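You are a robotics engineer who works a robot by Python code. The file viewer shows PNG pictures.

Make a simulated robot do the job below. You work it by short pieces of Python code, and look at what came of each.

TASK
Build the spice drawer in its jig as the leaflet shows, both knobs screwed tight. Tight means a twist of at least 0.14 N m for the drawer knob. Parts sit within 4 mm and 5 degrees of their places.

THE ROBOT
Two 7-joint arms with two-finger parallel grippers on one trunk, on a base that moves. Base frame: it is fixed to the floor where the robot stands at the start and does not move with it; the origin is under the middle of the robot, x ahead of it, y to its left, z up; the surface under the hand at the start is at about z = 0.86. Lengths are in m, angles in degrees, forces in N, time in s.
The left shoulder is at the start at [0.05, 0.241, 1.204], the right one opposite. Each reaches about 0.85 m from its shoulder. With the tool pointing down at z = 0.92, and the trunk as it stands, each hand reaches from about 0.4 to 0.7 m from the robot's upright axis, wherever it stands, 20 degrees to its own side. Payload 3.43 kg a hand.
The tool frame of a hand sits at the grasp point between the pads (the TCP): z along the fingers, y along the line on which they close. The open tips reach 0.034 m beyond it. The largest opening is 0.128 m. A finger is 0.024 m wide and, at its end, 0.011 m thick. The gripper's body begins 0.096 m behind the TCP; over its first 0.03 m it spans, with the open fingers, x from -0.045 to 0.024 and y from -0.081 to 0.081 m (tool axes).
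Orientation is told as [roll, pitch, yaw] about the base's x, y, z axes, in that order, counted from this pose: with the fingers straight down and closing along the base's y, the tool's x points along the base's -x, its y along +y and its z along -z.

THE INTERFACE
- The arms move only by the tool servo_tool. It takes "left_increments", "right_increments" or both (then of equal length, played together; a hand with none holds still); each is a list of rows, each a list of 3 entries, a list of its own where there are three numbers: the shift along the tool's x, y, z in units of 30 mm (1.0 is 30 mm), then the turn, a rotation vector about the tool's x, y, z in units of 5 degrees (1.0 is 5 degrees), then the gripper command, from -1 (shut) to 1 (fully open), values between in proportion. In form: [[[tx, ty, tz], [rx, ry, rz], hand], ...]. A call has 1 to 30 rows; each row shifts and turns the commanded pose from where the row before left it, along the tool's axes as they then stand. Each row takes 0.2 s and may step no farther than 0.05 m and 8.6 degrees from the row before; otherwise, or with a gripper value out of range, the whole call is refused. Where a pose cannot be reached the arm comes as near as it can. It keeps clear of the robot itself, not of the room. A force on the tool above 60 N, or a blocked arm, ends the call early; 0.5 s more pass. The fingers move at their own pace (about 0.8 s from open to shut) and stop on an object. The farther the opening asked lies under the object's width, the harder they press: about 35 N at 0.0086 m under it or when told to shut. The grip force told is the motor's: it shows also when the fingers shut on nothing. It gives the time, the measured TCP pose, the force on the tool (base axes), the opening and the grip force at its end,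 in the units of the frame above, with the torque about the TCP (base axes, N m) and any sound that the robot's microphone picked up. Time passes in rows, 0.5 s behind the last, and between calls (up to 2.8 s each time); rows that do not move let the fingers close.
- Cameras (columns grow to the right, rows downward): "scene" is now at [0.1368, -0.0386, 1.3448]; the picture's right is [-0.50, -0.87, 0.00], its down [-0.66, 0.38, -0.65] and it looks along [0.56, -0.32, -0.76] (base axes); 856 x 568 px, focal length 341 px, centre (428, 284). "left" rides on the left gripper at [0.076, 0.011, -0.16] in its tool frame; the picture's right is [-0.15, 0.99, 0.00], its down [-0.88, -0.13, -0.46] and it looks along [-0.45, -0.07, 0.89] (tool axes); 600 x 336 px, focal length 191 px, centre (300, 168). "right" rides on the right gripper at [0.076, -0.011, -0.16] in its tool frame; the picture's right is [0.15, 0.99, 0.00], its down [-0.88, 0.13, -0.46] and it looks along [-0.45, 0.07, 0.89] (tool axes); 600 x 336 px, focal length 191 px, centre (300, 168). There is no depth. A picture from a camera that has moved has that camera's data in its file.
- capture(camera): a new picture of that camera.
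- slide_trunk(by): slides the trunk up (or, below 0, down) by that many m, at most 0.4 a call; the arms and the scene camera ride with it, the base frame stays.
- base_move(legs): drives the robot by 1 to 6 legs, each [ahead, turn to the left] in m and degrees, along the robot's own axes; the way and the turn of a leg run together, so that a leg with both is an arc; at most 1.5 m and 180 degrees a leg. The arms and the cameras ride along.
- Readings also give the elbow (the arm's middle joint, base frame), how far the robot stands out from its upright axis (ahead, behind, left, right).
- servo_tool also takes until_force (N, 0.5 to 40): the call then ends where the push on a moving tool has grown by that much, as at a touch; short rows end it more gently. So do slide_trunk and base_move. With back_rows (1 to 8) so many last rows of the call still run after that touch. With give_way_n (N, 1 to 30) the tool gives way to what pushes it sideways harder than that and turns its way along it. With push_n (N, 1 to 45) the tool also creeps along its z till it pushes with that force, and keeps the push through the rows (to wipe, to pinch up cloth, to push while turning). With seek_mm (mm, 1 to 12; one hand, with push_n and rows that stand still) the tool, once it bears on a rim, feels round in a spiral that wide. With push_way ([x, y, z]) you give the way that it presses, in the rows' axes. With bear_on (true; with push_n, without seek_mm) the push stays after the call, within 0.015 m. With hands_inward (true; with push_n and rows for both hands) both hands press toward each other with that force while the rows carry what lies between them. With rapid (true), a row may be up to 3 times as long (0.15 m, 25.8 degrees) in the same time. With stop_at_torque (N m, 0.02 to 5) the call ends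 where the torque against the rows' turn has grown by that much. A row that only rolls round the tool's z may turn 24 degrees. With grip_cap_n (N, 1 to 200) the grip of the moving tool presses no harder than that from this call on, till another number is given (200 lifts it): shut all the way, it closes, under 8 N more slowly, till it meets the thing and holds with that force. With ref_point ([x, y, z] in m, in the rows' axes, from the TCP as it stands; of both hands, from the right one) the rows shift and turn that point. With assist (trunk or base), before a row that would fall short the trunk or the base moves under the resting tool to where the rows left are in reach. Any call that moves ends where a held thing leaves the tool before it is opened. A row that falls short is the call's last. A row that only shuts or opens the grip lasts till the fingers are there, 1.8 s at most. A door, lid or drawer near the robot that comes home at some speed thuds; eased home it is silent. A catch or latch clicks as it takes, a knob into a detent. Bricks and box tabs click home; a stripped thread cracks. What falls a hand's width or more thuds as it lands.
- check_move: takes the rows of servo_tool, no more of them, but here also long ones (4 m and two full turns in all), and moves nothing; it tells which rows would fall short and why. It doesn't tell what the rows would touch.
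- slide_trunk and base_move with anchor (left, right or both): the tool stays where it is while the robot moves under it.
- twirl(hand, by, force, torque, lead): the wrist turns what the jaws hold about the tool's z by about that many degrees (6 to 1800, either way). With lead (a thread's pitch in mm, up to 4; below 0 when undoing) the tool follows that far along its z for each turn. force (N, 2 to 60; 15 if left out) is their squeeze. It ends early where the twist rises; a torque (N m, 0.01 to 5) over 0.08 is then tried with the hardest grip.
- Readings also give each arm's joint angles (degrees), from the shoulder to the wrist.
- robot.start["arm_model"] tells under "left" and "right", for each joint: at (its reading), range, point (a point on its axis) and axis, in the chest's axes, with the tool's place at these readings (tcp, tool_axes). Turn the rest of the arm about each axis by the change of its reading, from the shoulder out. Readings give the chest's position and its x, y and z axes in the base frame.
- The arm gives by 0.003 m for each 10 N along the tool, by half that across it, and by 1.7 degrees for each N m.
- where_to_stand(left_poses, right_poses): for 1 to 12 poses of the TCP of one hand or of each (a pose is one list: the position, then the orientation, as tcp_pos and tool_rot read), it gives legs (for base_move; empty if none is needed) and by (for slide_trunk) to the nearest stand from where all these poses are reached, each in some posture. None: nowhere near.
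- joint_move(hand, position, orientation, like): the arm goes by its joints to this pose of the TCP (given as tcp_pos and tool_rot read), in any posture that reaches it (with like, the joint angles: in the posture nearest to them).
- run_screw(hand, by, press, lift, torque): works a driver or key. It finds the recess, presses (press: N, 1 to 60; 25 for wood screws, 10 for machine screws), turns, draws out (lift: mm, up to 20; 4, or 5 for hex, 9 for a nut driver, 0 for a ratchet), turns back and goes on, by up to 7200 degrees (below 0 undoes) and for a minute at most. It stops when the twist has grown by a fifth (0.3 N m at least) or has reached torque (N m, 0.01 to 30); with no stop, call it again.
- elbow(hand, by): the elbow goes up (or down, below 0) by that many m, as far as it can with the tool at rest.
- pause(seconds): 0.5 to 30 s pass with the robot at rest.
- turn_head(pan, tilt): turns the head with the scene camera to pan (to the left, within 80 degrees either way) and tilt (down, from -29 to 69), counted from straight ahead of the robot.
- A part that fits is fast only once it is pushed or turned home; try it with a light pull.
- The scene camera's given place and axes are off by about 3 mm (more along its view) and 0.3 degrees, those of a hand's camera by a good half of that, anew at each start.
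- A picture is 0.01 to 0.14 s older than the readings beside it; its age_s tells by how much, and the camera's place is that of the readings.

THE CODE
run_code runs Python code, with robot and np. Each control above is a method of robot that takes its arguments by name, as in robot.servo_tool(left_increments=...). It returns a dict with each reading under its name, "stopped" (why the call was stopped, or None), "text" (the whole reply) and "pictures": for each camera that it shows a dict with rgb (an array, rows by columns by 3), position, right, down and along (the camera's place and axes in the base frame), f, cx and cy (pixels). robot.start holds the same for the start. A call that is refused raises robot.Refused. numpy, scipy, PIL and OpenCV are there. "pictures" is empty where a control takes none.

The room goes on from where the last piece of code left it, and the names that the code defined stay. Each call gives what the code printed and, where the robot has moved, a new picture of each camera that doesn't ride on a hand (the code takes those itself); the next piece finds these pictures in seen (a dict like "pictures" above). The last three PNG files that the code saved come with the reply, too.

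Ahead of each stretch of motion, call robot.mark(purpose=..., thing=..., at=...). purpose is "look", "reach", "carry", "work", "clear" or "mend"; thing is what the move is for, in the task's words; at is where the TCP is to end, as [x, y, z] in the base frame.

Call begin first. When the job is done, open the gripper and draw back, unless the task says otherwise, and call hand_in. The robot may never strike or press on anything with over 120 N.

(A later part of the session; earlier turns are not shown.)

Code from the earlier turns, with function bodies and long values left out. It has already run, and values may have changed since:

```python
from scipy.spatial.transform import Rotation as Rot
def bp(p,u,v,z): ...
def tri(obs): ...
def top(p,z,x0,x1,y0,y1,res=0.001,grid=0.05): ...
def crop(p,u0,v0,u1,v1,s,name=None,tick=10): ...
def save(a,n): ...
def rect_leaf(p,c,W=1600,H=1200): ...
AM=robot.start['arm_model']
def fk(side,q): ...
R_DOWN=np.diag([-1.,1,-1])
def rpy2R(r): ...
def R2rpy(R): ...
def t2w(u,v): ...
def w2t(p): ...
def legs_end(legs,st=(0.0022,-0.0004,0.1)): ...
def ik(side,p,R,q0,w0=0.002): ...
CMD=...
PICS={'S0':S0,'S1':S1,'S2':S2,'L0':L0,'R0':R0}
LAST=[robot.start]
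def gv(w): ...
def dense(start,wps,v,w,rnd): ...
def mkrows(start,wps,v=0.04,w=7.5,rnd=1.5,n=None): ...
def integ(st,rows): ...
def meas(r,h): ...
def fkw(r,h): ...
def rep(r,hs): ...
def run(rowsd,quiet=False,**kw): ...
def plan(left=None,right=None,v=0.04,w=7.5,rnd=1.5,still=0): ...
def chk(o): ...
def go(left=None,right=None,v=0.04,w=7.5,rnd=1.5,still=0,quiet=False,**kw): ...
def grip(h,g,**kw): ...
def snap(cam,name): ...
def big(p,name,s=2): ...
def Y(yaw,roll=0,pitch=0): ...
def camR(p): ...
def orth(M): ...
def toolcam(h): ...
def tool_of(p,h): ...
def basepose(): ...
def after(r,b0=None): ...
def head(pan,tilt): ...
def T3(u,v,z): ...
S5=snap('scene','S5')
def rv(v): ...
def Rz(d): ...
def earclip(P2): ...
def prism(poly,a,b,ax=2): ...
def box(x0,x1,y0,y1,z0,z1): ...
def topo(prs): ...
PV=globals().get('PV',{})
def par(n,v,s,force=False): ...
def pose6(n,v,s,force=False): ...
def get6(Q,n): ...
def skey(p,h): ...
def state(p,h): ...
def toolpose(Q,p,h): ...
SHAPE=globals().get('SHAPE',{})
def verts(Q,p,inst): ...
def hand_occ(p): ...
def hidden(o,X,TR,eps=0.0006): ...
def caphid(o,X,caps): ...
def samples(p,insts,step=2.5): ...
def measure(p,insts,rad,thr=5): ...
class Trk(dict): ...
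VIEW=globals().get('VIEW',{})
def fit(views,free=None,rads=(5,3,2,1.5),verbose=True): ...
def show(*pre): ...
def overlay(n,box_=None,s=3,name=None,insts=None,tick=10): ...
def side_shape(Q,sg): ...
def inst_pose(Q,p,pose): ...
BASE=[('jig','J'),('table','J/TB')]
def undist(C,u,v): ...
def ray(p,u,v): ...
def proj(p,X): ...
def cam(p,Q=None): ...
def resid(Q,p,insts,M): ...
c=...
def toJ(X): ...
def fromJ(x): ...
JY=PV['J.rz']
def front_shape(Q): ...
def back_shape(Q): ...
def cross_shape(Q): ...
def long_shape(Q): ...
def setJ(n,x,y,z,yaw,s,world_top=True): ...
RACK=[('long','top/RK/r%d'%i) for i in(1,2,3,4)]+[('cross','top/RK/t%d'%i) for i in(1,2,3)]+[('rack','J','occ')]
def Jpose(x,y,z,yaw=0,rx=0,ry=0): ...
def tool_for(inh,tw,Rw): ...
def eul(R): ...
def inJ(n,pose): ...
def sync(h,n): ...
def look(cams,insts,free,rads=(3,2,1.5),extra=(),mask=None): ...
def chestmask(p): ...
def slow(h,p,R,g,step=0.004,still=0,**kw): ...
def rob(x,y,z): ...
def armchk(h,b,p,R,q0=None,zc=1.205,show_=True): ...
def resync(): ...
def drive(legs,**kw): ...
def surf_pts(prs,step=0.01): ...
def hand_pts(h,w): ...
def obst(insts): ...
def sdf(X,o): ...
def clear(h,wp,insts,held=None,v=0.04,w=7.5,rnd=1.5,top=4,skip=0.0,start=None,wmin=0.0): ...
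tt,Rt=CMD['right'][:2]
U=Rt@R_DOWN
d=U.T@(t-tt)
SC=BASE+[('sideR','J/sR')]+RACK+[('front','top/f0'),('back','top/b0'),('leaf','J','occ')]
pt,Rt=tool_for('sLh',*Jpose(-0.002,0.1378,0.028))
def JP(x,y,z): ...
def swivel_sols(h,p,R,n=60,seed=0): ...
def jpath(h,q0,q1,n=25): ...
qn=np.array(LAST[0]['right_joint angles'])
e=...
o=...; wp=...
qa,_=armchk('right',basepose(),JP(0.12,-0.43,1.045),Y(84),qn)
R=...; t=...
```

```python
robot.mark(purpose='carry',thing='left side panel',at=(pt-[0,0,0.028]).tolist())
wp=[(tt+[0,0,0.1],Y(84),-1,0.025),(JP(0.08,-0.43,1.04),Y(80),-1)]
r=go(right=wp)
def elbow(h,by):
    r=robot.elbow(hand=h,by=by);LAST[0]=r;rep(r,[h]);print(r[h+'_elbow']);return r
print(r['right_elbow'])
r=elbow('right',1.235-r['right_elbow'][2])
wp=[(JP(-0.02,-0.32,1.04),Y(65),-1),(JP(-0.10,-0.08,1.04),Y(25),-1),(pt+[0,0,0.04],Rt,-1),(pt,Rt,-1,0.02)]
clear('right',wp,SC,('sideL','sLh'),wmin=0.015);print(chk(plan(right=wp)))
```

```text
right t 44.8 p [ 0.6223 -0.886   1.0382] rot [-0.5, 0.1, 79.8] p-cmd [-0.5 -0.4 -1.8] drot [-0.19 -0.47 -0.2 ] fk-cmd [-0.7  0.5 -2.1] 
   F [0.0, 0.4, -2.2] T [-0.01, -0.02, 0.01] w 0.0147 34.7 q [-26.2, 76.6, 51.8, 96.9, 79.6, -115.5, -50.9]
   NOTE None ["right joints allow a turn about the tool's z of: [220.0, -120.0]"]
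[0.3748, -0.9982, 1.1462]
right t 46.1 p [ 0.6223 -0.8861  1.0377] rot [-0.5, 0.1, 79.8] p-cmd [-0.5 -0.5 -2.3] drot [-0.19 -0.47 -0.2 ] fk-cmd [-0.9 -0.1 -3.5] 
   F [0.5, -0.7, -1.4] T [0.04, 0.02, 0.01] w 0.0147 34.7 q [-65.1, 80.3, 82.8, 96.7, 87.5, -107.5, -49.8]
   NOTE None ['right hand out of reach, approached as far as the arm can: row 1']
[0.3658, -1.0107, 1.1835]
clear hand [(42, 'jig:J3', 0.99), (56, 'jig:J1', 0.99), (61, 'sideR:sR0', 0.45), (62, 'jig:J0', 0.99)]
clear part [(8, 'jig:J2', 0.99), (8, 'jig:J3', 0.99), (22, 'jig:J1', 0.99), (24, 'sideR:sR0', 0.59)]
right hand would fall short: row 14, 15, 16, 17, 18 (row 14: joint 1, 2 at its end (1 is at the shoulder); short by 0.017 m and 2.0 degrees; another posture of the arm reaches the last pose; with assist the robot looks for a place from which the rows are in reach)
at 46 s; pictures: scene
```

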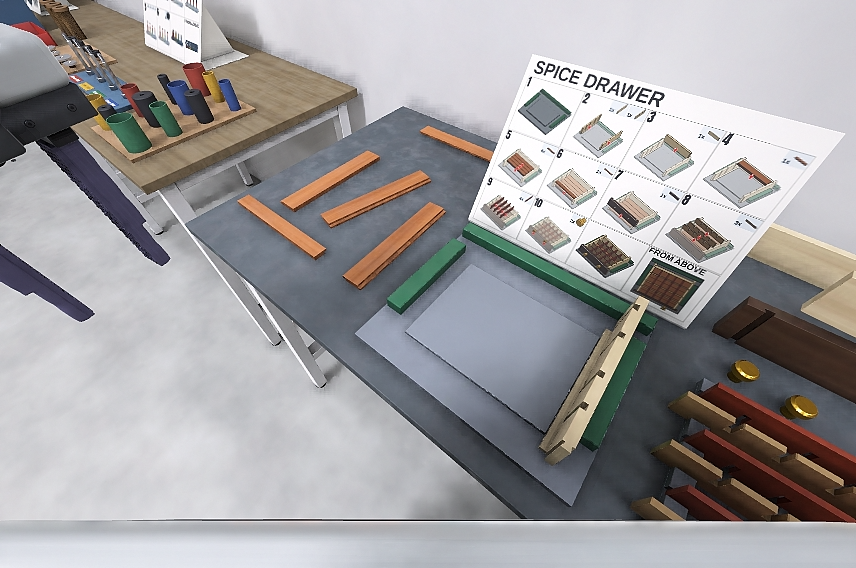

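```python
qn=np.array(LAST[0]['right_joint angles']);z0=jpath('right',qn,qn,2)[0][0][2];res=[]
for (x,y,yaw) in [(0.08,-0.43,80),(0.05,-0.41,75),(0.03,-0.38,70),(0.0,-0.35,65),(-0.02,-0.32,65),(0.0,-0.30,60),(-0.04,-0.26,55),(-0.06,-0.2,45)]:
  for z in(1.04,1.08):
    for j1 in(50,70,90,110):
        q,e=armchk('right',basepose(),JP(x,y,z),Y(yaw),[j1,90,20-j1,105,95,-108,-20],zc=LAST[0]['chest position'][2],show_=False)
        if e>5e-4: continue
        pa=jpath('right',qn,q,15);zs=np.array([a[0][2] for a in pa]);tilt=max(np.degrees(np.arccos(-a[1][2,2])) for a in pa)
        res.append((round(zs.min()-z0,3),round(tilt),(x,y,z,yaw),np.round(q).tolist()))
for x in sorted(res,reverse=True)[:25]:print(x)
```

```text
code34:8: RuntimeWarning: invalid value encountered in arccos
  pa=jpath('right',qn,q,15);zs=np.array([a[0][2] for a in pa]);tilt=max(np.degrees(np.arccos(-a[1][2,2])) for a in pa)
(np.float64(-0.001), 3, (-0.02, -0.32, 1.08, 65), [52.0, 99.0, -32.0, 119.0, 105.0, -105.0, -7.0])
(np.float64(-0.001), 2, (0.0, -0.35, 1.08, 65), [53.0, 103.0, -37.0, 115.0, 105.0, -102.0, -15.0])
(np.float64(-0.002), 5, (0.05, -0.41, 1.08, 75), [112.0, 99.0, -87.0, 101.0, 92.0, -115.0, -39.0])
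(np.float64(-0.002), 4, (0.05, -0.41, 1.08, 75), [91.0, 99.0, -69.0, 101.0, 94.0, -112.0, -39.0])
(np.float64(-0.002), 4, (0.0, -0.3, 1.08, 60), [52.0, 89.0, -28.0, 115.0, 100.0, -111.0, 1.0])
(np.float64(-0.002), 4, (0.0, -0.35, 1.08, 65), [112.0, 97.0, -87.0, 115.0, 98.0, -114.0, -13.0])
(np.float64(-0.002), 3, (0.03, -0.38, 1.08, 70), [91.0, 98.0, -69.0, 107.0, 97.0, -111.0, -27.0])
(np.float64(-0.002), 3, (0.03, -0.38, 1.08, 70), [71.0, 100.0, -52.0, 107.0, 99.0, -107.0, -27.0])
(np.float64(-0.002), 3, (0.0, -0.35, 1.08, 65), [92.0, 98.0, -68.0, 115.0, 100.0, -111.0, -13.0])
(np.float64(-0.002), 3, (-0.02, -0.32, 1.08, 65), [92.0, 95.0, -68.0, 119.0, 102.0, -111.0, -5.0])
(np.float64(-0.002), 3, (-0.02, -0.32, 1.08, 65), [71.0, 96.0, -49.0, 119.0, 103.0, -109.0, -6.0])
(np.float64(-0.002), 2, (0.03, -0.38, 1.08, 70), [53.0, 104.0, -39.0, 107.0, 103.0, -102.0, -28.0])
(np.float64(-0.002), 2, (0.0, -0.35, 1.08, 65), [71.0, 100.0, -51.0, 115.0, 102.0, -108.0, -14.0])
(np.float64(-0.003), 4, (0.03, -0.38, 1.08, 70), [112.0, 98.0, -87.0, 107.0, 95.0, -114.0, -27.0])
(np.float64(-0.003), 3, (0.05, -0.41, 1.08, 75), [71.0, 101.0, -53.0, 101.0, 97.0, -107.0, -40.0])
(np.float64(-0.003), 3, (0.05, -0.41, 1.08, 75), [54.0, 105.0, -41.0, 101.0, 102.0, -102.0, -41.0])
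(np.float64(-0.003), 3, (-0.02, -0.32, 1.08, 65), [112.0, 95.0, -87.0, 119.0, 101.0, -113.0, -5.0])
(np.float64(-0.004), 7, (0.05, -0.41, 1.04, 75), [109.0, 101.0, -91.0, 103.0, 91.0, -108.0, -40.0])
(np.float64(-0.004), 6, (0.0, -0.35, 1.04, 65), [109.0, 100.0, -91.0, 117.0, 95.0, -107.0, -14.0])
(np.float64(-0.004), 6, (-0.04, -0.26, 1.08, 55), [60.0, 82.0, -33.0, 122.0, 102.0, -115.0, 19.0])
(np.float64(-0.004), 4, (0.08, -0.43, 1.08, 80), [111.0, 96.0, -87.0, 92.0, 89.0, -114.0, -51.0])
(np.float64(-0.004), 4, (0.0, -0.3, 1.08, 60), [72.0, 90.0, -48.0, 115.0, 100.0, -111.0, 0.0])
(np.float64(-0.004), 3, (0.08, -0.43, 1.08, 80), [90.0, 97.0, -69.0, 92.0, 91.0, -112.0, -51.0])
(np.float64(-0.004), 2, (0.08, -0.43, 1.08, 80), [70.0, 98.0, -52.0, 92.0, 94.0, -108.0, -51.0])
(np.float64(-0.004), 2, (0.08, -0.43, 1.08, 80), [52.0, 102.0, -38.0, 92.0, 98.0, -104.0, -52.0])
at 46 s; pictures: none, as the robot has not moved
```

```python
def jmove(h,p,R,like):
    r=robot.joint_move(hand=h,position=list(map(float,p)),orientation=list(map(float,R2rpy(R))),like=list(map(float,like)));LAST[0]=r
    CMD[h][0]=np.array(p,float);CMD[h][1]=R;rep(r,[h]);return r
r=jmove('right',JP(-0.02,-0.32,1.06),Y(65),[92,95,-68,119,102,-110,-5])
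wp=[(JP(-0.10,-0.08,1.04),Y(25),-1),(pt+[0,0,0.04],Rt,-1),(pt,Rt,-1,0.02)]
clear('right',wp,SC,('sideL','sLh'),wmin=0.015);c=chk(plan(right=wp));print(c)
if c.startswith('every'):
    r=go(right=wp,v=0.035)
    ns=look(['right','scene','left'],SC+[('sideL','right/sLh')],['sLh'])
    print(inJ(ns[0],'right/sLh'));sync('right',ns[0]);show('sLh')
    overlay(ns[0],(180,0,400,220),5,'a.png');overlay(ns[1],(340,200,520,380),6,'b.png');overlay(ns[2],None,2,'c.png',tick=20)
```

```text
Traceback (most recent call last):
  File "code35", line 5, in <module>
    r=jmove('right',JP(-0.02,-0.32,1.06),Y(65),[92,95,-68,119,102,-110,-5])
  File "code35", line 3, in jmove
    r=robot.joint_move(hand=h,position=list(map(float,p)),orientation=list(map(float,R2rpy(R))),like=list(map(float,like)));LAST[0]=r
Refused: it found no way there; nothing moved
at 46 s; pictures: scene
```

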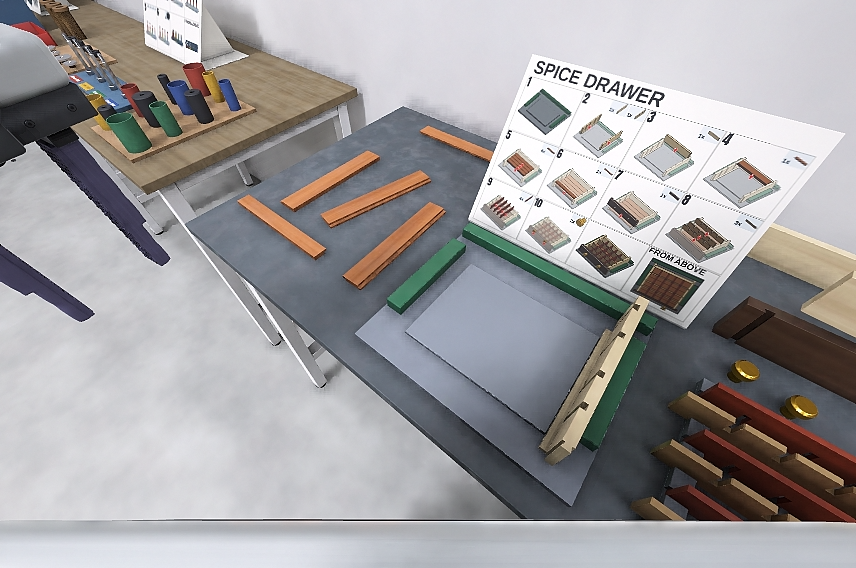

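```python
done=False
for (x,y,z,yaw,j1) in [(0.0,-0.35,1.05,75,90),(0.03,-0.38,1.05,75,90),(0.03,-0.38,1.05,80,70),(0.05,-0.41,1.05,80,90),(0.05,-0.41,1.05,80,70),(0.08,-0.43,1.05,80,80)]:
    q,e=armchk('right',basepose(),JP(x,y,z),Y(yaw),[j1,90,20-j1,105,95,-108,-20],zc=LAST[0]['chest position'][2],show_=False)
    pa=jpath('right',qn,q,15);zs=np.array([a[0][2] for a in pa]);print((x,y,z,yaw),np.round(q),round(zs.min()-z0,3))
    try:
        r=jmove('right',JP(x,y,z),Y(yaw),q);done=True;break
    except robot.Refused as ex: print(ex)
wp=[(JP(-0.03,-0.30,1.04),Y(60),-1),(JP(-0.10,-0.08,1.04),Y(25),-1),(pt+[0,0,0.04],Rt,-1),(pt,Rt,-1,0.02)]
print(chk(plan(right=wp)))
```

```text
(0.0, -0.35, 1.05, 75) [  89.  100.  -72.  117.   98. -105.  -24.] -0.004
right t 52.2 p [ 0.551  -0.7985  1.0496] rot [0.0, 0.0, 75.1] p-cmd [-0.3 -0.6 -0.4] drot [0.  0.  0.1] fk-cmd [-0.2 -0.3  1.3] 
   F [-0.1, -0.3, -1.5] T [-0.01, 0.0, 0.0] w 0.0147 34.8 q [-31.5, 78.2, 56.0, 117.8, 92.1, -115.7, -22.1]
right hand would fall short: row 11, 12, 13, 14, 15, 17 (row 11: joint 1, 2 at its end (1 is at the shoulder); short by 0.007 m and 1.0 degrees; another posture of the arm reaches the last pose; with assist the robot looks for a place from which the rows are in reach)
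at 52 s; pictures: scene
```

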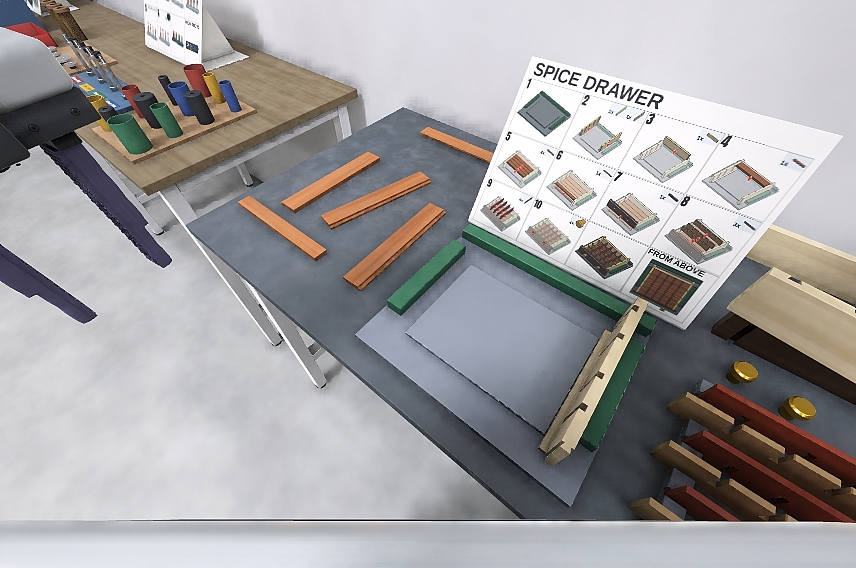

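```python
print(LAST[0]['text'][-700:])
def tiltY(yaw,az,ang):  # fingers lean by ang toward world azimuth az
    ax=np.array([np.sin(np.radians(az)),-np.cos(np.radians(az)),0]);return rv(ax*ang)@Y(yaw)
for name,wp in {
 'low':[(JP(-0.02,-0.32,1.025),Y(65),-1),(JP(-0.10,-0.08,1.025),Y(25),-1),(pt+[0,0,0.04],Rt,-1)],
 'far':[(JP(0.02,-0.28,1.03),Y(75),-1),(JP(-0.02,-0.1,1.03),Y(60),-1),(JP(-0.1,0.05,1.03),Y(20),-1),(pt+[0,0,0.04],Rt,-1)],
 'tilt':[(JP(-0.01,-0.32,1.04),tiltY(68,55,10),-1),(JP(-0.06,-0.2,1.04),tiltY(50,70,10),-1),(JP(-0.10,-0.08,1.04),Y(25),-1),(pt+[0,0,0.04],Rt,-1)],
 }.items():
    for v in(0.04,0.022):
        o=plan(right=wp,v=v);print(name,v,len(o['right']),chk({'right':o['right'][:30]})[:150])
```

```text
0.1
left_joint angles: [114.2, 65.4, -83.0, 122.9, 114.9, -107.9, -58.0]
left_elbow: [-0.0855, -0.0321, 1.2632]
right_tcp_pos: [0.551, -0.7985, 1.0496]
right_tool_rot: [0.0, 0.0, 75.1]
right_force: [-0.1, -0.3, -1.5]
right_ft_torque: [-0.01, 0.0, 0.0]
right_grip_width: 0.0147
right_gripper_force: 34.8
right_joint angles: [-31.5, 78.2, 56.0, 117.8, 92.1, -115.7, -22.1]
right_elbow: [0.3703, -1.0013, 1.1551]
trunk travel left (down, up): [-0.373, 0.028]
robot x, y, heading: [0.0409, -0.5587, 33.2]
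stands out: [0.402, 0.28, 0.578, 0.608]
chest position: [0.0438, -0.563, 1.2023]
chest axes: [[0.8369, 0.5474, -0.0001], [-0.5474, 0.8369, 0.0002], [0.0002, -0.0001, 1.0]]
head pan, tilt: [0.0, 51.9]
low 0.04 15 right hand would fall short: row 11, 12, 13, 14, 15 (row 11: joint 1, 2 at its end (1 is at the shoulder); short by 0.009 m and 1.0 degrees; another p
low 0.022 26 right hand would fall short: row 19, 20, 21, 22, 23, 24, 25, 26 (row 19: joint 1, 2 at its end (1 is at the shoulder); short by 0.004 m and 0.0 degree
far 0.04 17 right hand would fall short: row 12, 13, 14, 15, 16, 17 (row 12: joint 1, 2 at its end (1 is at the shoulder); short by 0.021 m and 5.0 degrees; anoth
far 0.022 26 right hand would fall short: row 19, 20, 21, 22, 23, 24, 25, 26 (row 19: joint 1, 2 at its end (1 is at the shoulder); short by 0.005 m and 1.0 degree
tilt 0.04 16 right hand would fall short: row 12, 13, 14, 15, 16 (row 12: joint 1, 2 at its end (1 is at the shoulder); short by 0.011 m and 1.0 degrees; another p
tilt 0.022 25 right hand would fall short: row 19, 20, 21, 22, 23, 24, 25 (row 19: joint 1, 2 at its end (1 is at the shoulder); short by 0.021 m and 3.0 degrees; a
at 52 s; pictures: scene
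```

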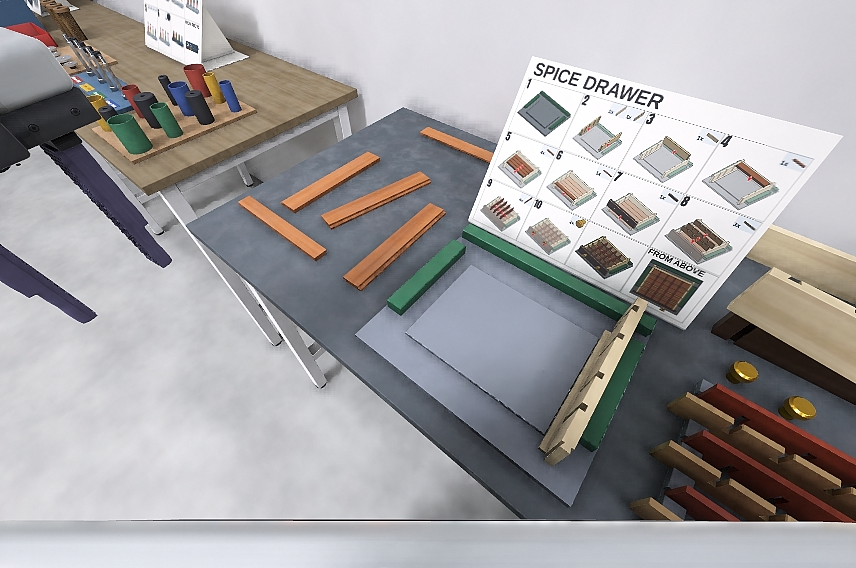

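```python
r=drive([[0,26.5]])
head(-30,52)
wp=[(JP(-0.07,-0.0,1.04),Y(45),-1),(pt+[0,0,0.05],Rt,-1),(pt,Rt,-1,0.02)]
clear('right',wp,SC,('sideL','sLh'),wmin=0.015);c=chk(plan(right=wp));print(c)
if c.startswith('every'):
    r=go(right=wp,v=0.035)
    ns=look(['right','scene'],SC+[('sideL','right/sLh')],['sLh'])
    print(inJ(ns[0],'right/sLh'));sync('right',ns[0]);show('sLh')
    overlay(ns[0],(180,0,400,220),5,'a.png');overlay(ns[1],(300,160,600,380),4,'b.png')
```

```text
base [ 0.0447 -0.563  59.3   ] T [-0.2029 -0.8086] 65.3 stands [0.402, 0.28, 0.577, 0.609] chest [0.0453, -0.5623, 1.1981]
left t 54.0 p [-0.0214 -0.1374  1.1285] rot [0.4, 0.1, -60.7] p-cmd [-0.7 -0.   0.5] drot [0. 0. 0.] fk-cmd [ 0.7  0.  -0.5] 
   F [0.1, 0.4, -0.2] T [-0.04, 0.01, -0.01] w 0.0594 0.1 q [114.3, 65.3, -82.9, 122.7, 115.1, -108.1, -58.0]
right t 54.0 p [ 0.6031 -0.5501  1.0489] rot [0.0, -0.1, 101.4] p-cmd [-0.6  0.1  0.3] drot [0. 0. 0.] fk-cmd [ 0.6 -0.1 -0.3] 
   F [-0.2, -0.6, -2.0] T [0.0, -0.04, 0.0] w 0.0147 35.4 q [-34.0, 78.7, 58.2, 117.7, 92.6, -115.2, -22.0]
clear hand [(42, 'jig:J3', 0.99), (56, 'jig:J1', 0.99), (62, 'jig:J0', 0.99), (73, 'sideR:sR0', 0.03)]
clear part [(8, 'jig:J2', 0.99), (8, 'jig:J3', 0.99), (22, 'jig:J1', 0.99), (28, 'jig:J0', 0.99)]
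every row is in reach
right t 59.5 p [ 0.4683 -0.2993  0.9717] rot [0.1, 0.4, -5.6] p-cmd [-2.   0.1  0.1] drot [0.12 0.23 0.21] fk-cmd [-2.1  1.5  1.9] 
   F [0.0, -0.4, -1.9] T [0.01, -0.03, -0.02] w 0.0147 34.9 q [-56.9, 137.0, 48.7, 107.4, 109.2, -67.4, 116.9]
   NOTE None ["right joints allow a turn about the tool's z of: [60.0, -290.0]"]
fit: R17:559/0.36 S17:890/0.20
(array([ -2.68, 138.9 ,  29.29]), array([0.1 , 0.07, 0.07]))
sync right true-cmd [-1.56  0.61  0.81] [0.08 0.24 0.08]
sLh .x=130.5(0.2) .y=0.4(0.2) .z=-66.9(0.7) .rx=0.04(0.11) .ry=-0.33(0.17) .rz=-0.01(0.06)
at 60 s; pictures: scene, a.png, b.png
```

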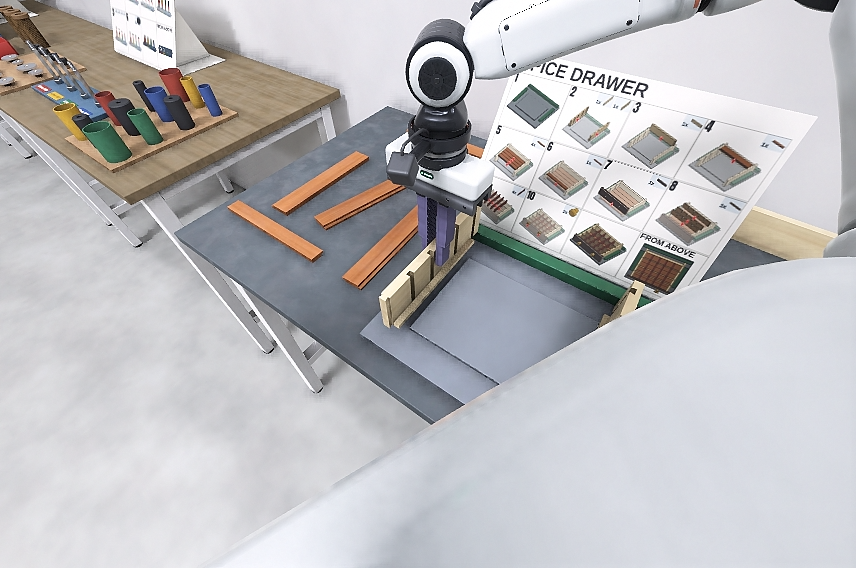

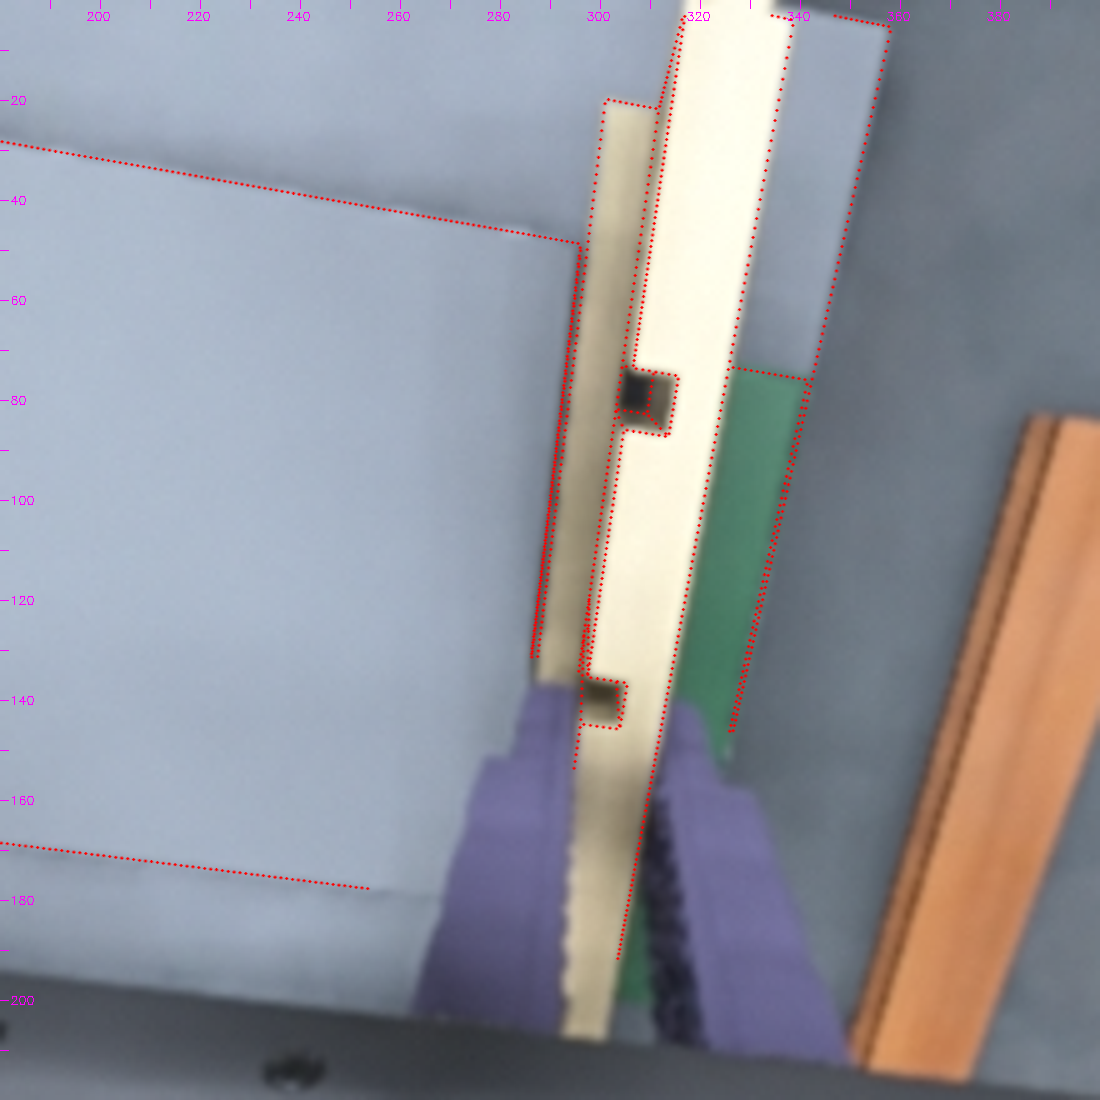

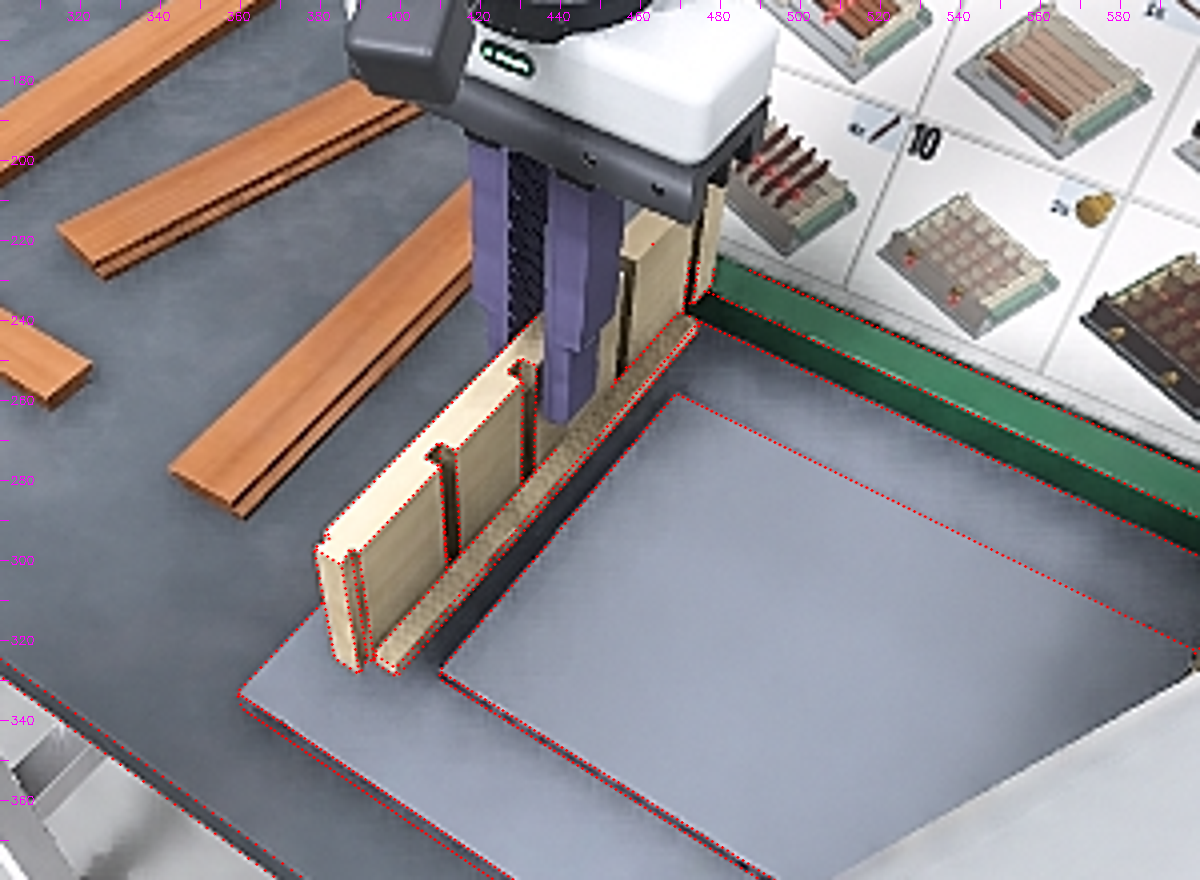

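```python
p1,R1=tool_for('sLh',*Jpose(-0.002,0.1378,0.023))
p2,R2=tool_for('sLh',*Jpose(-0.002,0.1378,-0.002))
rows=mkrows(CMD['right'],[(p1,R1,-1),(p2,R2,-1)],v=0.004,rnd=0)
r=run({'right':rows},until_force=3)
ns=look(['right','scene'],SC+[('sideL','right/sLh')],['sLh'],extra=['R17','S17'])
print(inJ(ns[0],'right/sLh'));sync('right',ns[0]);show('sLh')
```

```text
right t 61.9 p [ 0.4706 -0.3007  0.9443] rot [0.0, 0.3, -5.8] p-cmd [ 1.4 -1.1  3.3] drot [ 0.04 -0.03 -0.01] fk-cmd [ 2.  -0.5  3.8] 
   F [-1.0, 0.5, -1.7] T [0.03, 0.01, 0.0] w 0.0147 35.0 q [-60.5, 137.1, 47.7, 107.4, 105.9, -64.3, 118.0]
   NOTE stopped in row 8 (right hand): the force on the tool changed by as much as was asked; the commanded pose now lies on the row's line, as far along as the tool got ["right joints allow a turn about the tool's z of: [60.0, -290.0]", "stopped in row 8 (right hand): the force on the tool changed by as much as was asked; the commanded pose now lies on the row's line, as far along as the tool got"]
fit: R18:432/0.33 S18:812/0.20 R17:559/0.36 S17:890/0.20
(array([ -0.27, 137.19,   1.16]), array([ 0.04, -0.08,  0.01]))
sync right true-cmd [ 0.23  0.2  -0.4 ] [-0.02 -0.02 -0.02]
sLh .x=130.4(0.1) .y=0.5(0.2) .z=-66.8(0.5) .rx=0.06(0.09) .ry=-0.36(0.13) .rz=0.02(0.05)
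at 62 s; pictures: scene
```

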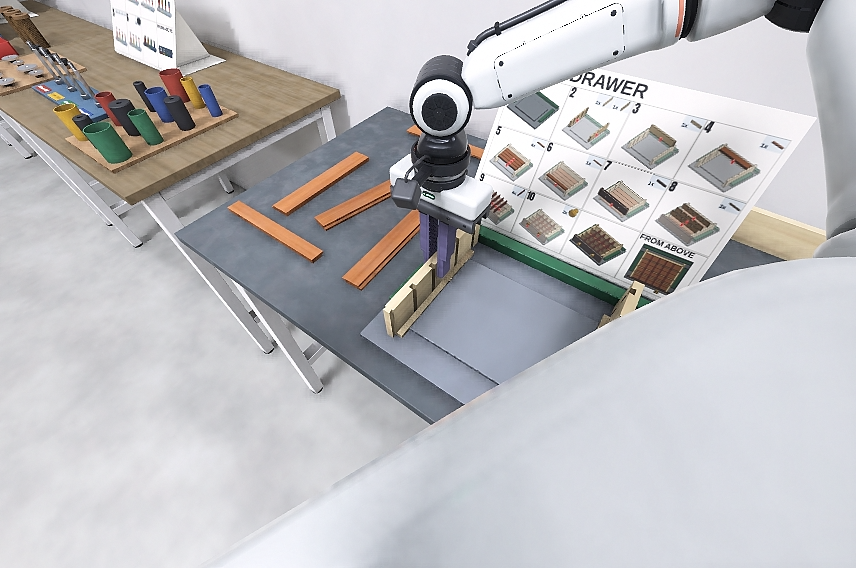

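```python
p1,R1=tool_for('sLh',*Jpose(-0.0004,0.1378,-0.0003))
r=slow('right',p1,R1,-1,step=0.0008,still=1)
ns=look(['right','scene'],SC+[('sideL','right/sLh')],['sLh'],extra=['R17','S17'])
print(inJ(ns[0],'right/sLh'));sync('right',ns[0])
```

```text
right t 62.6 p [ 0.4714 -0.3004  0.9444] rot [-0.1, 0.2, -5.8] p-cmd [ 0.5 -0.6  1.8] drot [-0.05 -0.16  0.03] fk-cmd [0.7 0.2 1.4] 
   F [-0.4, -0.9, 1.9] T [-0.06, -0.01, 0.04] w 0.0147 34.6 q [-60.7, 137.4, 47.7, 107.0, 106.0, -64.4, 117.9]
   NOTE None ["right joints allow a turn about the tool's z of: [60.0, -290.0]"]
fit: R19:451/0.32 S19:808/0.21 R17:560/0.37 S17:890/0.20
(array([ -0.38, 137.94,   0.97]), array([-0.04, -0.08, -0.04]))
sync right true-cmd [-0.09  0.31  1.17] [-0.09 -0.11 -0.04]
at 63 s; pictures: scene
```

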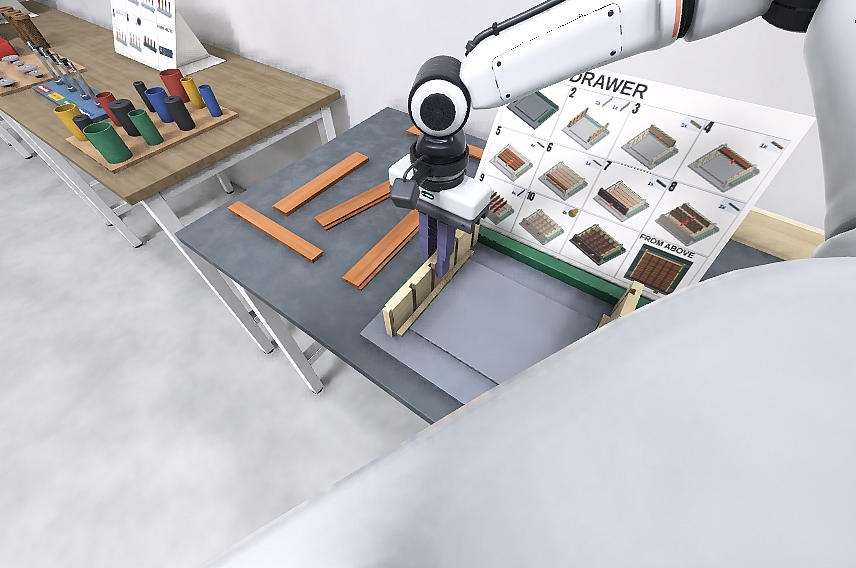

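```python
pose6('sL',[-0.0004,0.1379,0,0,0,-0.04],[.001,.001,0,0,0,.3],True)
SIDES=[('sideR','J/sR'),('sideL','J/sL')]
SC=BASE+SIDES+RACK+[('front','top/f0'),('leaf','J','occ')]
p0,Rc=CMD['right'][0].copy(),CMD['right'][1].copy()
t,R=inst_pose(PV,S5,'top/b0');byaw=PV['b0.rz']
endR=t+R@[0,-(PV['b.w']+PV['b.tl']),0]
Rg=tiltY(byaw+90,byaw,7)
gB=endR+R@[0,0.113,0]-Rg[:,2]*0.066
print(toJ(gB),R2rpy(Rg),Rg[:,2])
wp=[(p0+[0,0,0.075],Rc,gv(0.04),0.025),(JP(-0.10,0.0,1.04),Y(25),gv(0.05)),(JP(0.0,-0.33,1.045),Y(75),gv(0.05)),(JP(0.15,-0.385,1.035),Y(80),gv(0.05)),(gB-Rg[:,2]*0.09,Rg,gv(0.05)),(gB-Rg[:,2]*0.055,Rg,gv(0.05),0.02)]
st=[p0,Rc,gv(0.035)]
clear('right',wp+[(gB,Rg,gv(0.05))],SC+[('back','top/b0')],start=st,top=6)
robot.mark(purpose='clear',thing='left side panel',at=(p0+[0,0,0.075]).tolist())
r=grip('right',gv(0.035),quiet=True)
o=plan(right=wp,v=0.042);c=chk({'right':o['right'][:30]});print(len(o['right']),c)
if c.startswith('every'):
    robot.mark(purpose='reach',thing='back panel',at=gB.tolist())
    r=go(right=wp,v=0.042)
    ns=look(['right','scene'],SC+[('back','top/b0')],['b0','sL.'],extra=['R15','R16','S14']);show('b0','sL.');sync('right',ns[0])
    overlay(ns[0],None,2,'a.png',tick=20);overlay(ns[1],(300,160,660,380),4,'b.png')
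```

```text
[ 0.3042 -0.3825  0.0531] [-7.      0.     81.2836] [ 0.1205 -0.0185 -0.9925]
clear hand [(9, 'back:b00', 0.95), (10, 'sideL:sL0', 0.0), (14, 'jig:J3', 0.0), (20, 'wall', 0.99), (27, 'table:TB0', 0.99), (28, 'jig:J1', 0.0)]
26 every row is in reach
right t 70.1 p [ 0.8436 -0.86    0.9837] rot [-6.9, 0.0, 81.2] p-cmd [-0.4  0.1  0.7] drot [ 0.02  0.1  -0.08] fk-cmd [-0.4  0.6  0.9] 
   F [-0.1, 1.6, 0.9] T [0.0, 0.02, 0.03] w 0.0496 0.0 q [73.6, 103.5, -78.7, 44.9, 94.7, -82.6, -80.0]
   NOTE None ["right joints allow a turn about the tool's z of: [250.0, -90.0]"]
fit: R20:350/0.39 S20:959/0.18 R15:829/0.45 R16:714/0.39 S14:3163/0.18
b0 .x=861.9(0.2) .y=-839.1(0.2) .z=0.0(0.0) .rx=0.00(0.00) .ry=0.00(0.00) .rz=-8.58(0.10)
sL. x=-0.3(0.2) y=138.1(0.2) z=0.0(0.0) rx=0.00(0.00) ry=0.00(0.00) rz=-0.00(0.06)
sync right true-cmd [ 0.47  0.8  -0.57] [-0.01  0.02 -0.18]
at 71 s; pictures: scene, a.png, b.png
```

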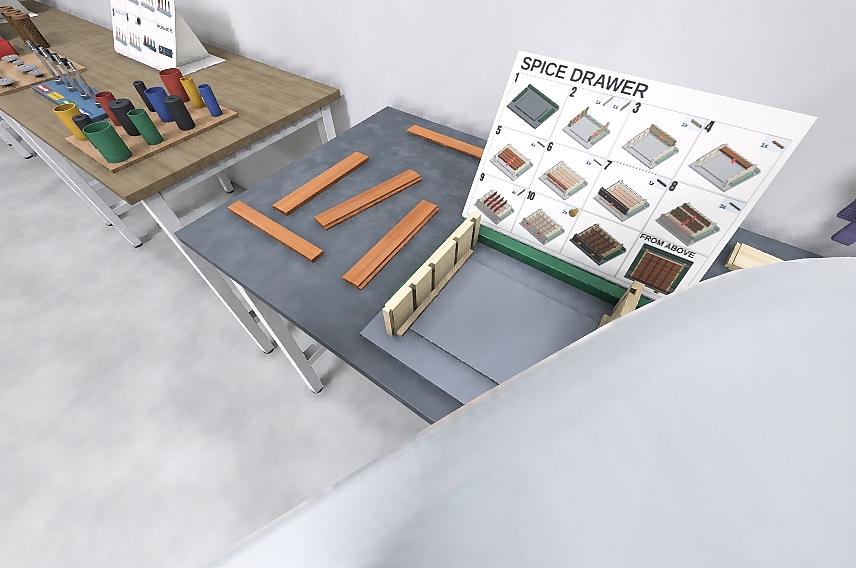

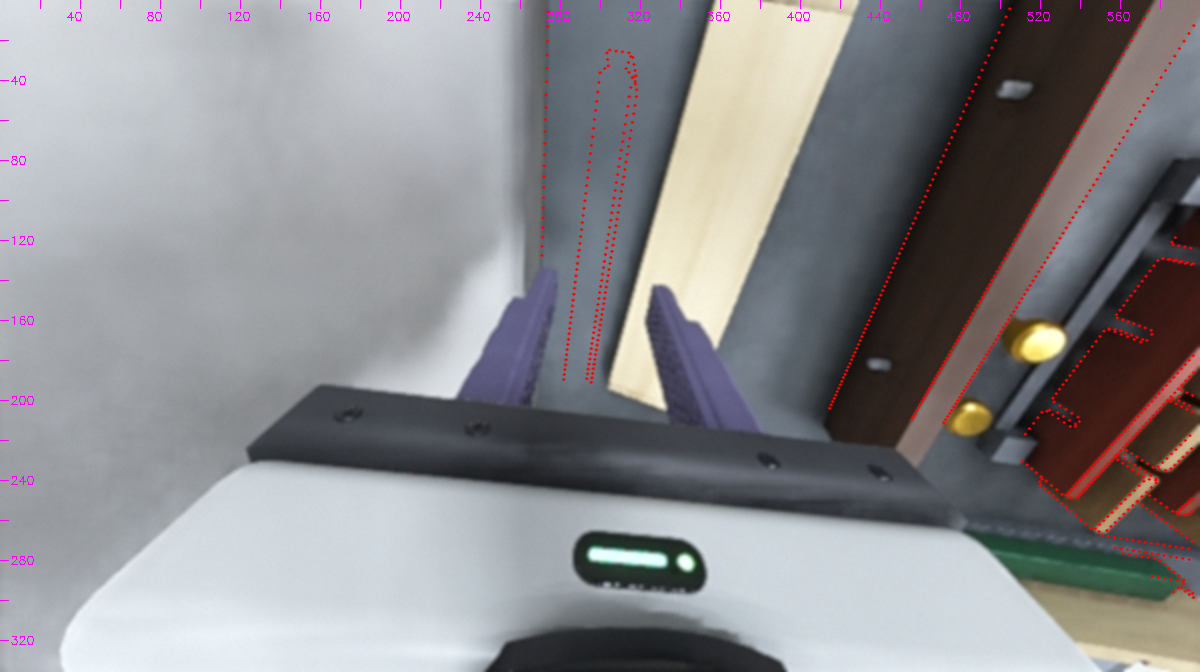

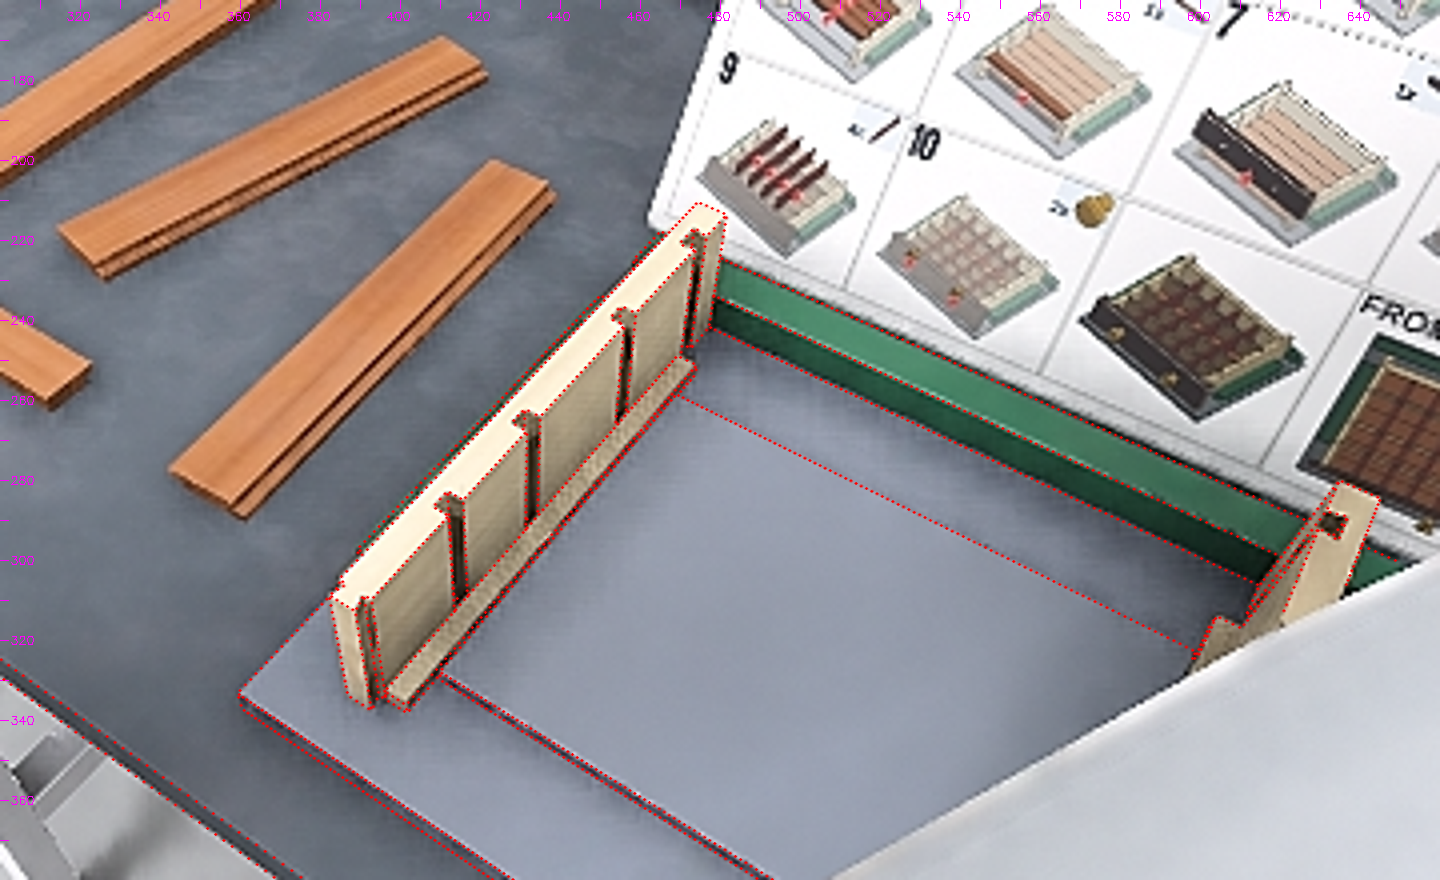

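```python
print(LAST[0]['text'])
C=cam('R20');ZT=PV['J.z']-PV['j.pt']
for uv in [(305,193),(335,205),(356,2),(427,7),(330,100),(388,100)]: print(uv,toJ(bp(C,*uv,ZT+0.015)))
for uv in [(507,44),(438,182)]: print('stud',toJ(bp(C,*uv,ZT+0.038)))
crop(PICS['R20'],270,0,480,220,5,'a.png');a=crop(PICS['S19'],700,170,856,290,5);b=crop(PICS['S20'],700,170,856,290,5);save(np.vstack([a,b]),'b.png')
```

```text
time: 70.1
left_tcp_pos: [-0.0222, -0.1367, 1.129]
left_tool_rot: [0.4, 0.1, -60.7]
left_force: [0.7, -0.8, 0.0]
left_ft_torque: [0.05, 0.0, 0.02]
left_grip_width: 0.0594
left_gripper_force: 0.0
left_joint angles: [114.3, 65.3, -82.9, 122.7, 115.1, -108.2, -58.0]
left_elbow: [-0.3066, -0.1445, 1.2661]
right_tcp_pos: [0.8436, -0.86, 0.9837]
right_tool_rot: [-6.9, 0.0, 81.2]
right_force: [-0.1, 1.6, 0.9]
right_ft_torque: [0.0, 0.02, 0.03]
right_grip_width: 0.0496
right_gripper_force: 0.0
right_joint angles: [73.6, 103.5, -78.7, 44.9, 94.7, -82.6, -80.0]
right_elbow: [0.5146, -0.8437, 1.216]
right joints allow a turn about the tool's z of: [250.0, -90.0]
trunk travel left (down, up): [-0.372, 0.029]
robot x, y, heading: [0.0447, -0.563, 59.4]
stands out: [0.403, 0.28, 0.578, 0.897]
chest position: [0.0443, -0.5624, 1.2005]
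chest axes: [[0.5096, 0.8604, -0.0001], [-0.8604, 0.5096, 0.0001], [0.0001, 0.0001, 1.0]]
head pan, tilt: [-30.1, 51.9]
(305, 193) [ 0.2925 -0.2749  0.0026]
(335, 205) [ 0.2388 -0.2594  0.0026]
(356, 2) [ 0.2635 -0.5304  0.0026]
(427, 7) [ 0.1886 -0.531   0.0026]
(330, 100) [ 0.275  -0.4273  0.0026]
(388, 100) [ 0.2012 -0.4353  0.0026]
stud [ 0.1102 -0.5011  0.0256]
stud [ 0.1119 -0.3396  0.0256]
at 71 s; pictures: a.png, b.png
```

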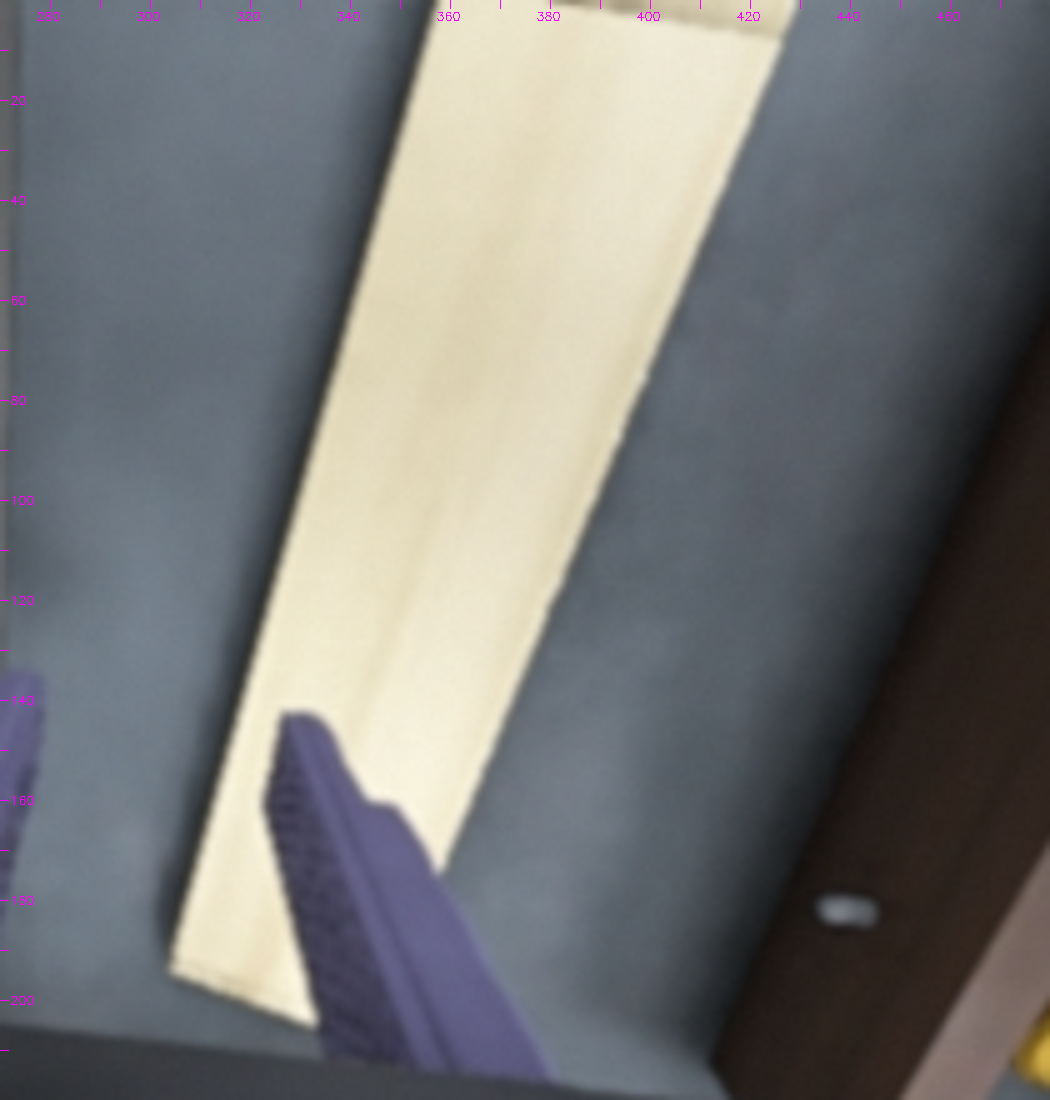

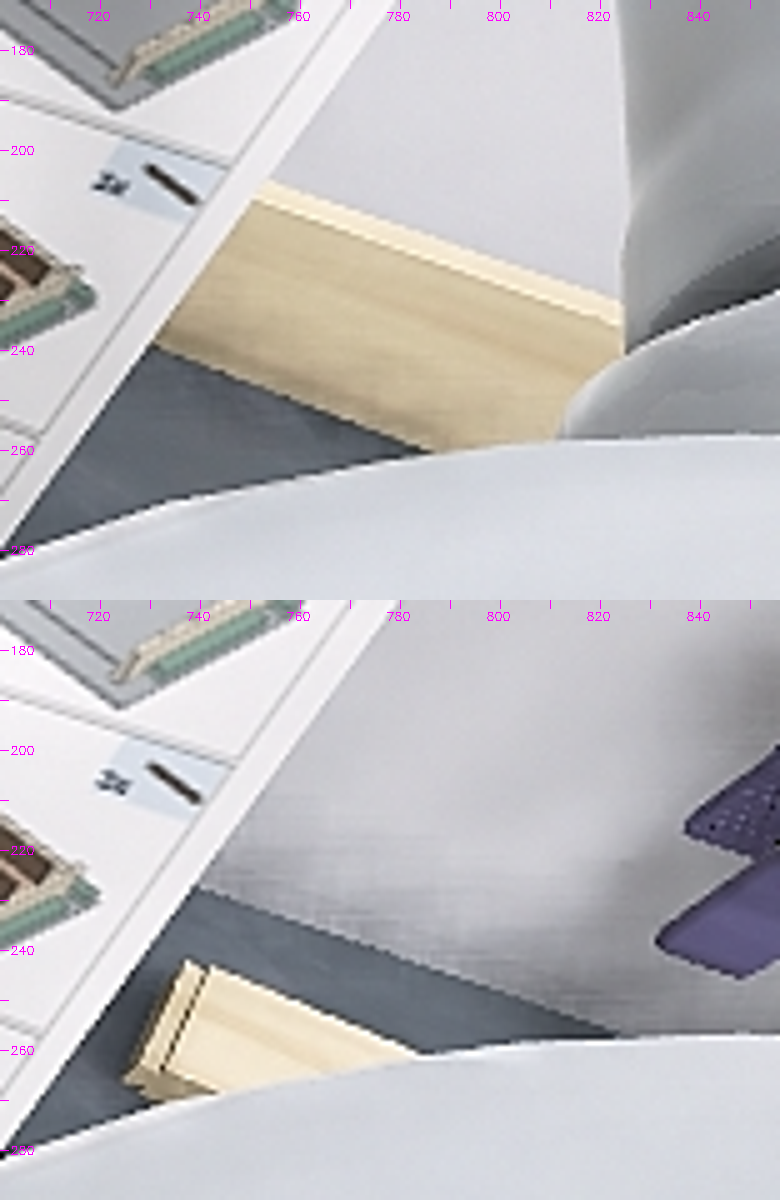

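```python
w=fromJ([0.278,-0.402,0]);pose6('b1',[w[0],w[1],0.0075,0,-90,JY-6.5],[.01,.01,.0003,0,0,2],True)
for k,v,s in(('b.t',.015,.0003),('b.H',.0697,.001),('b.w',.13,.002),('b.tl',.007,.0003)): par(k,v,s,True)
for n in('R20','S20'): VIEW[n]=SC+[('back','top/b1')]
keys=[state(PICS['R20'],'right')]
fit(['R20','S20'],free=['b1','b.','f0']+keys,rads=(6,4,3,2,1.5));show('b1','b.','f0');sync('right','R20')
print(inJ('R20','top/b1'))
overlay('R20',(270,0,600,240),4,'a.png');overlay('S20',(700,200,856,290),8,'b.png')
```

```text
fit: R20:425/0.27 S20:993/0.18
b1 .x=817.0(0.7) .y=-877.5(1.8) .z=7.4(0.3) .rx=0.00(0.00) .ry=-90.00(0.00) .rz=-12.57(0.23)
b. t=14.9(0.3) H=68.9(0.7) w=129.5(1.8) tl=7.0(0.3) tn=7.8(0.5) tt=11.8(0.5)
f0 .x=628.5(0.6) .y=-877.2(5.0) .z=0.0(0.0) .rx=0.00(0.00) .ry=0.00(0.00) .rz=174.28(0.19)
sync right true-cmd [-0.75  0.11  0.05] [-0.04 -0.04 -0.03]
code43:7: UserWarning: Gimbal lock detected. Setting third angle to zero since it is not possible to uniquely determine all angles.
  print(inJ('R20','top/b1'))
(array([ 272.43, -402.28,   -5.02]), array([ -6.76, -90.  ,   0.  ]))
at 71 s; pictures: a.png, b.png
```

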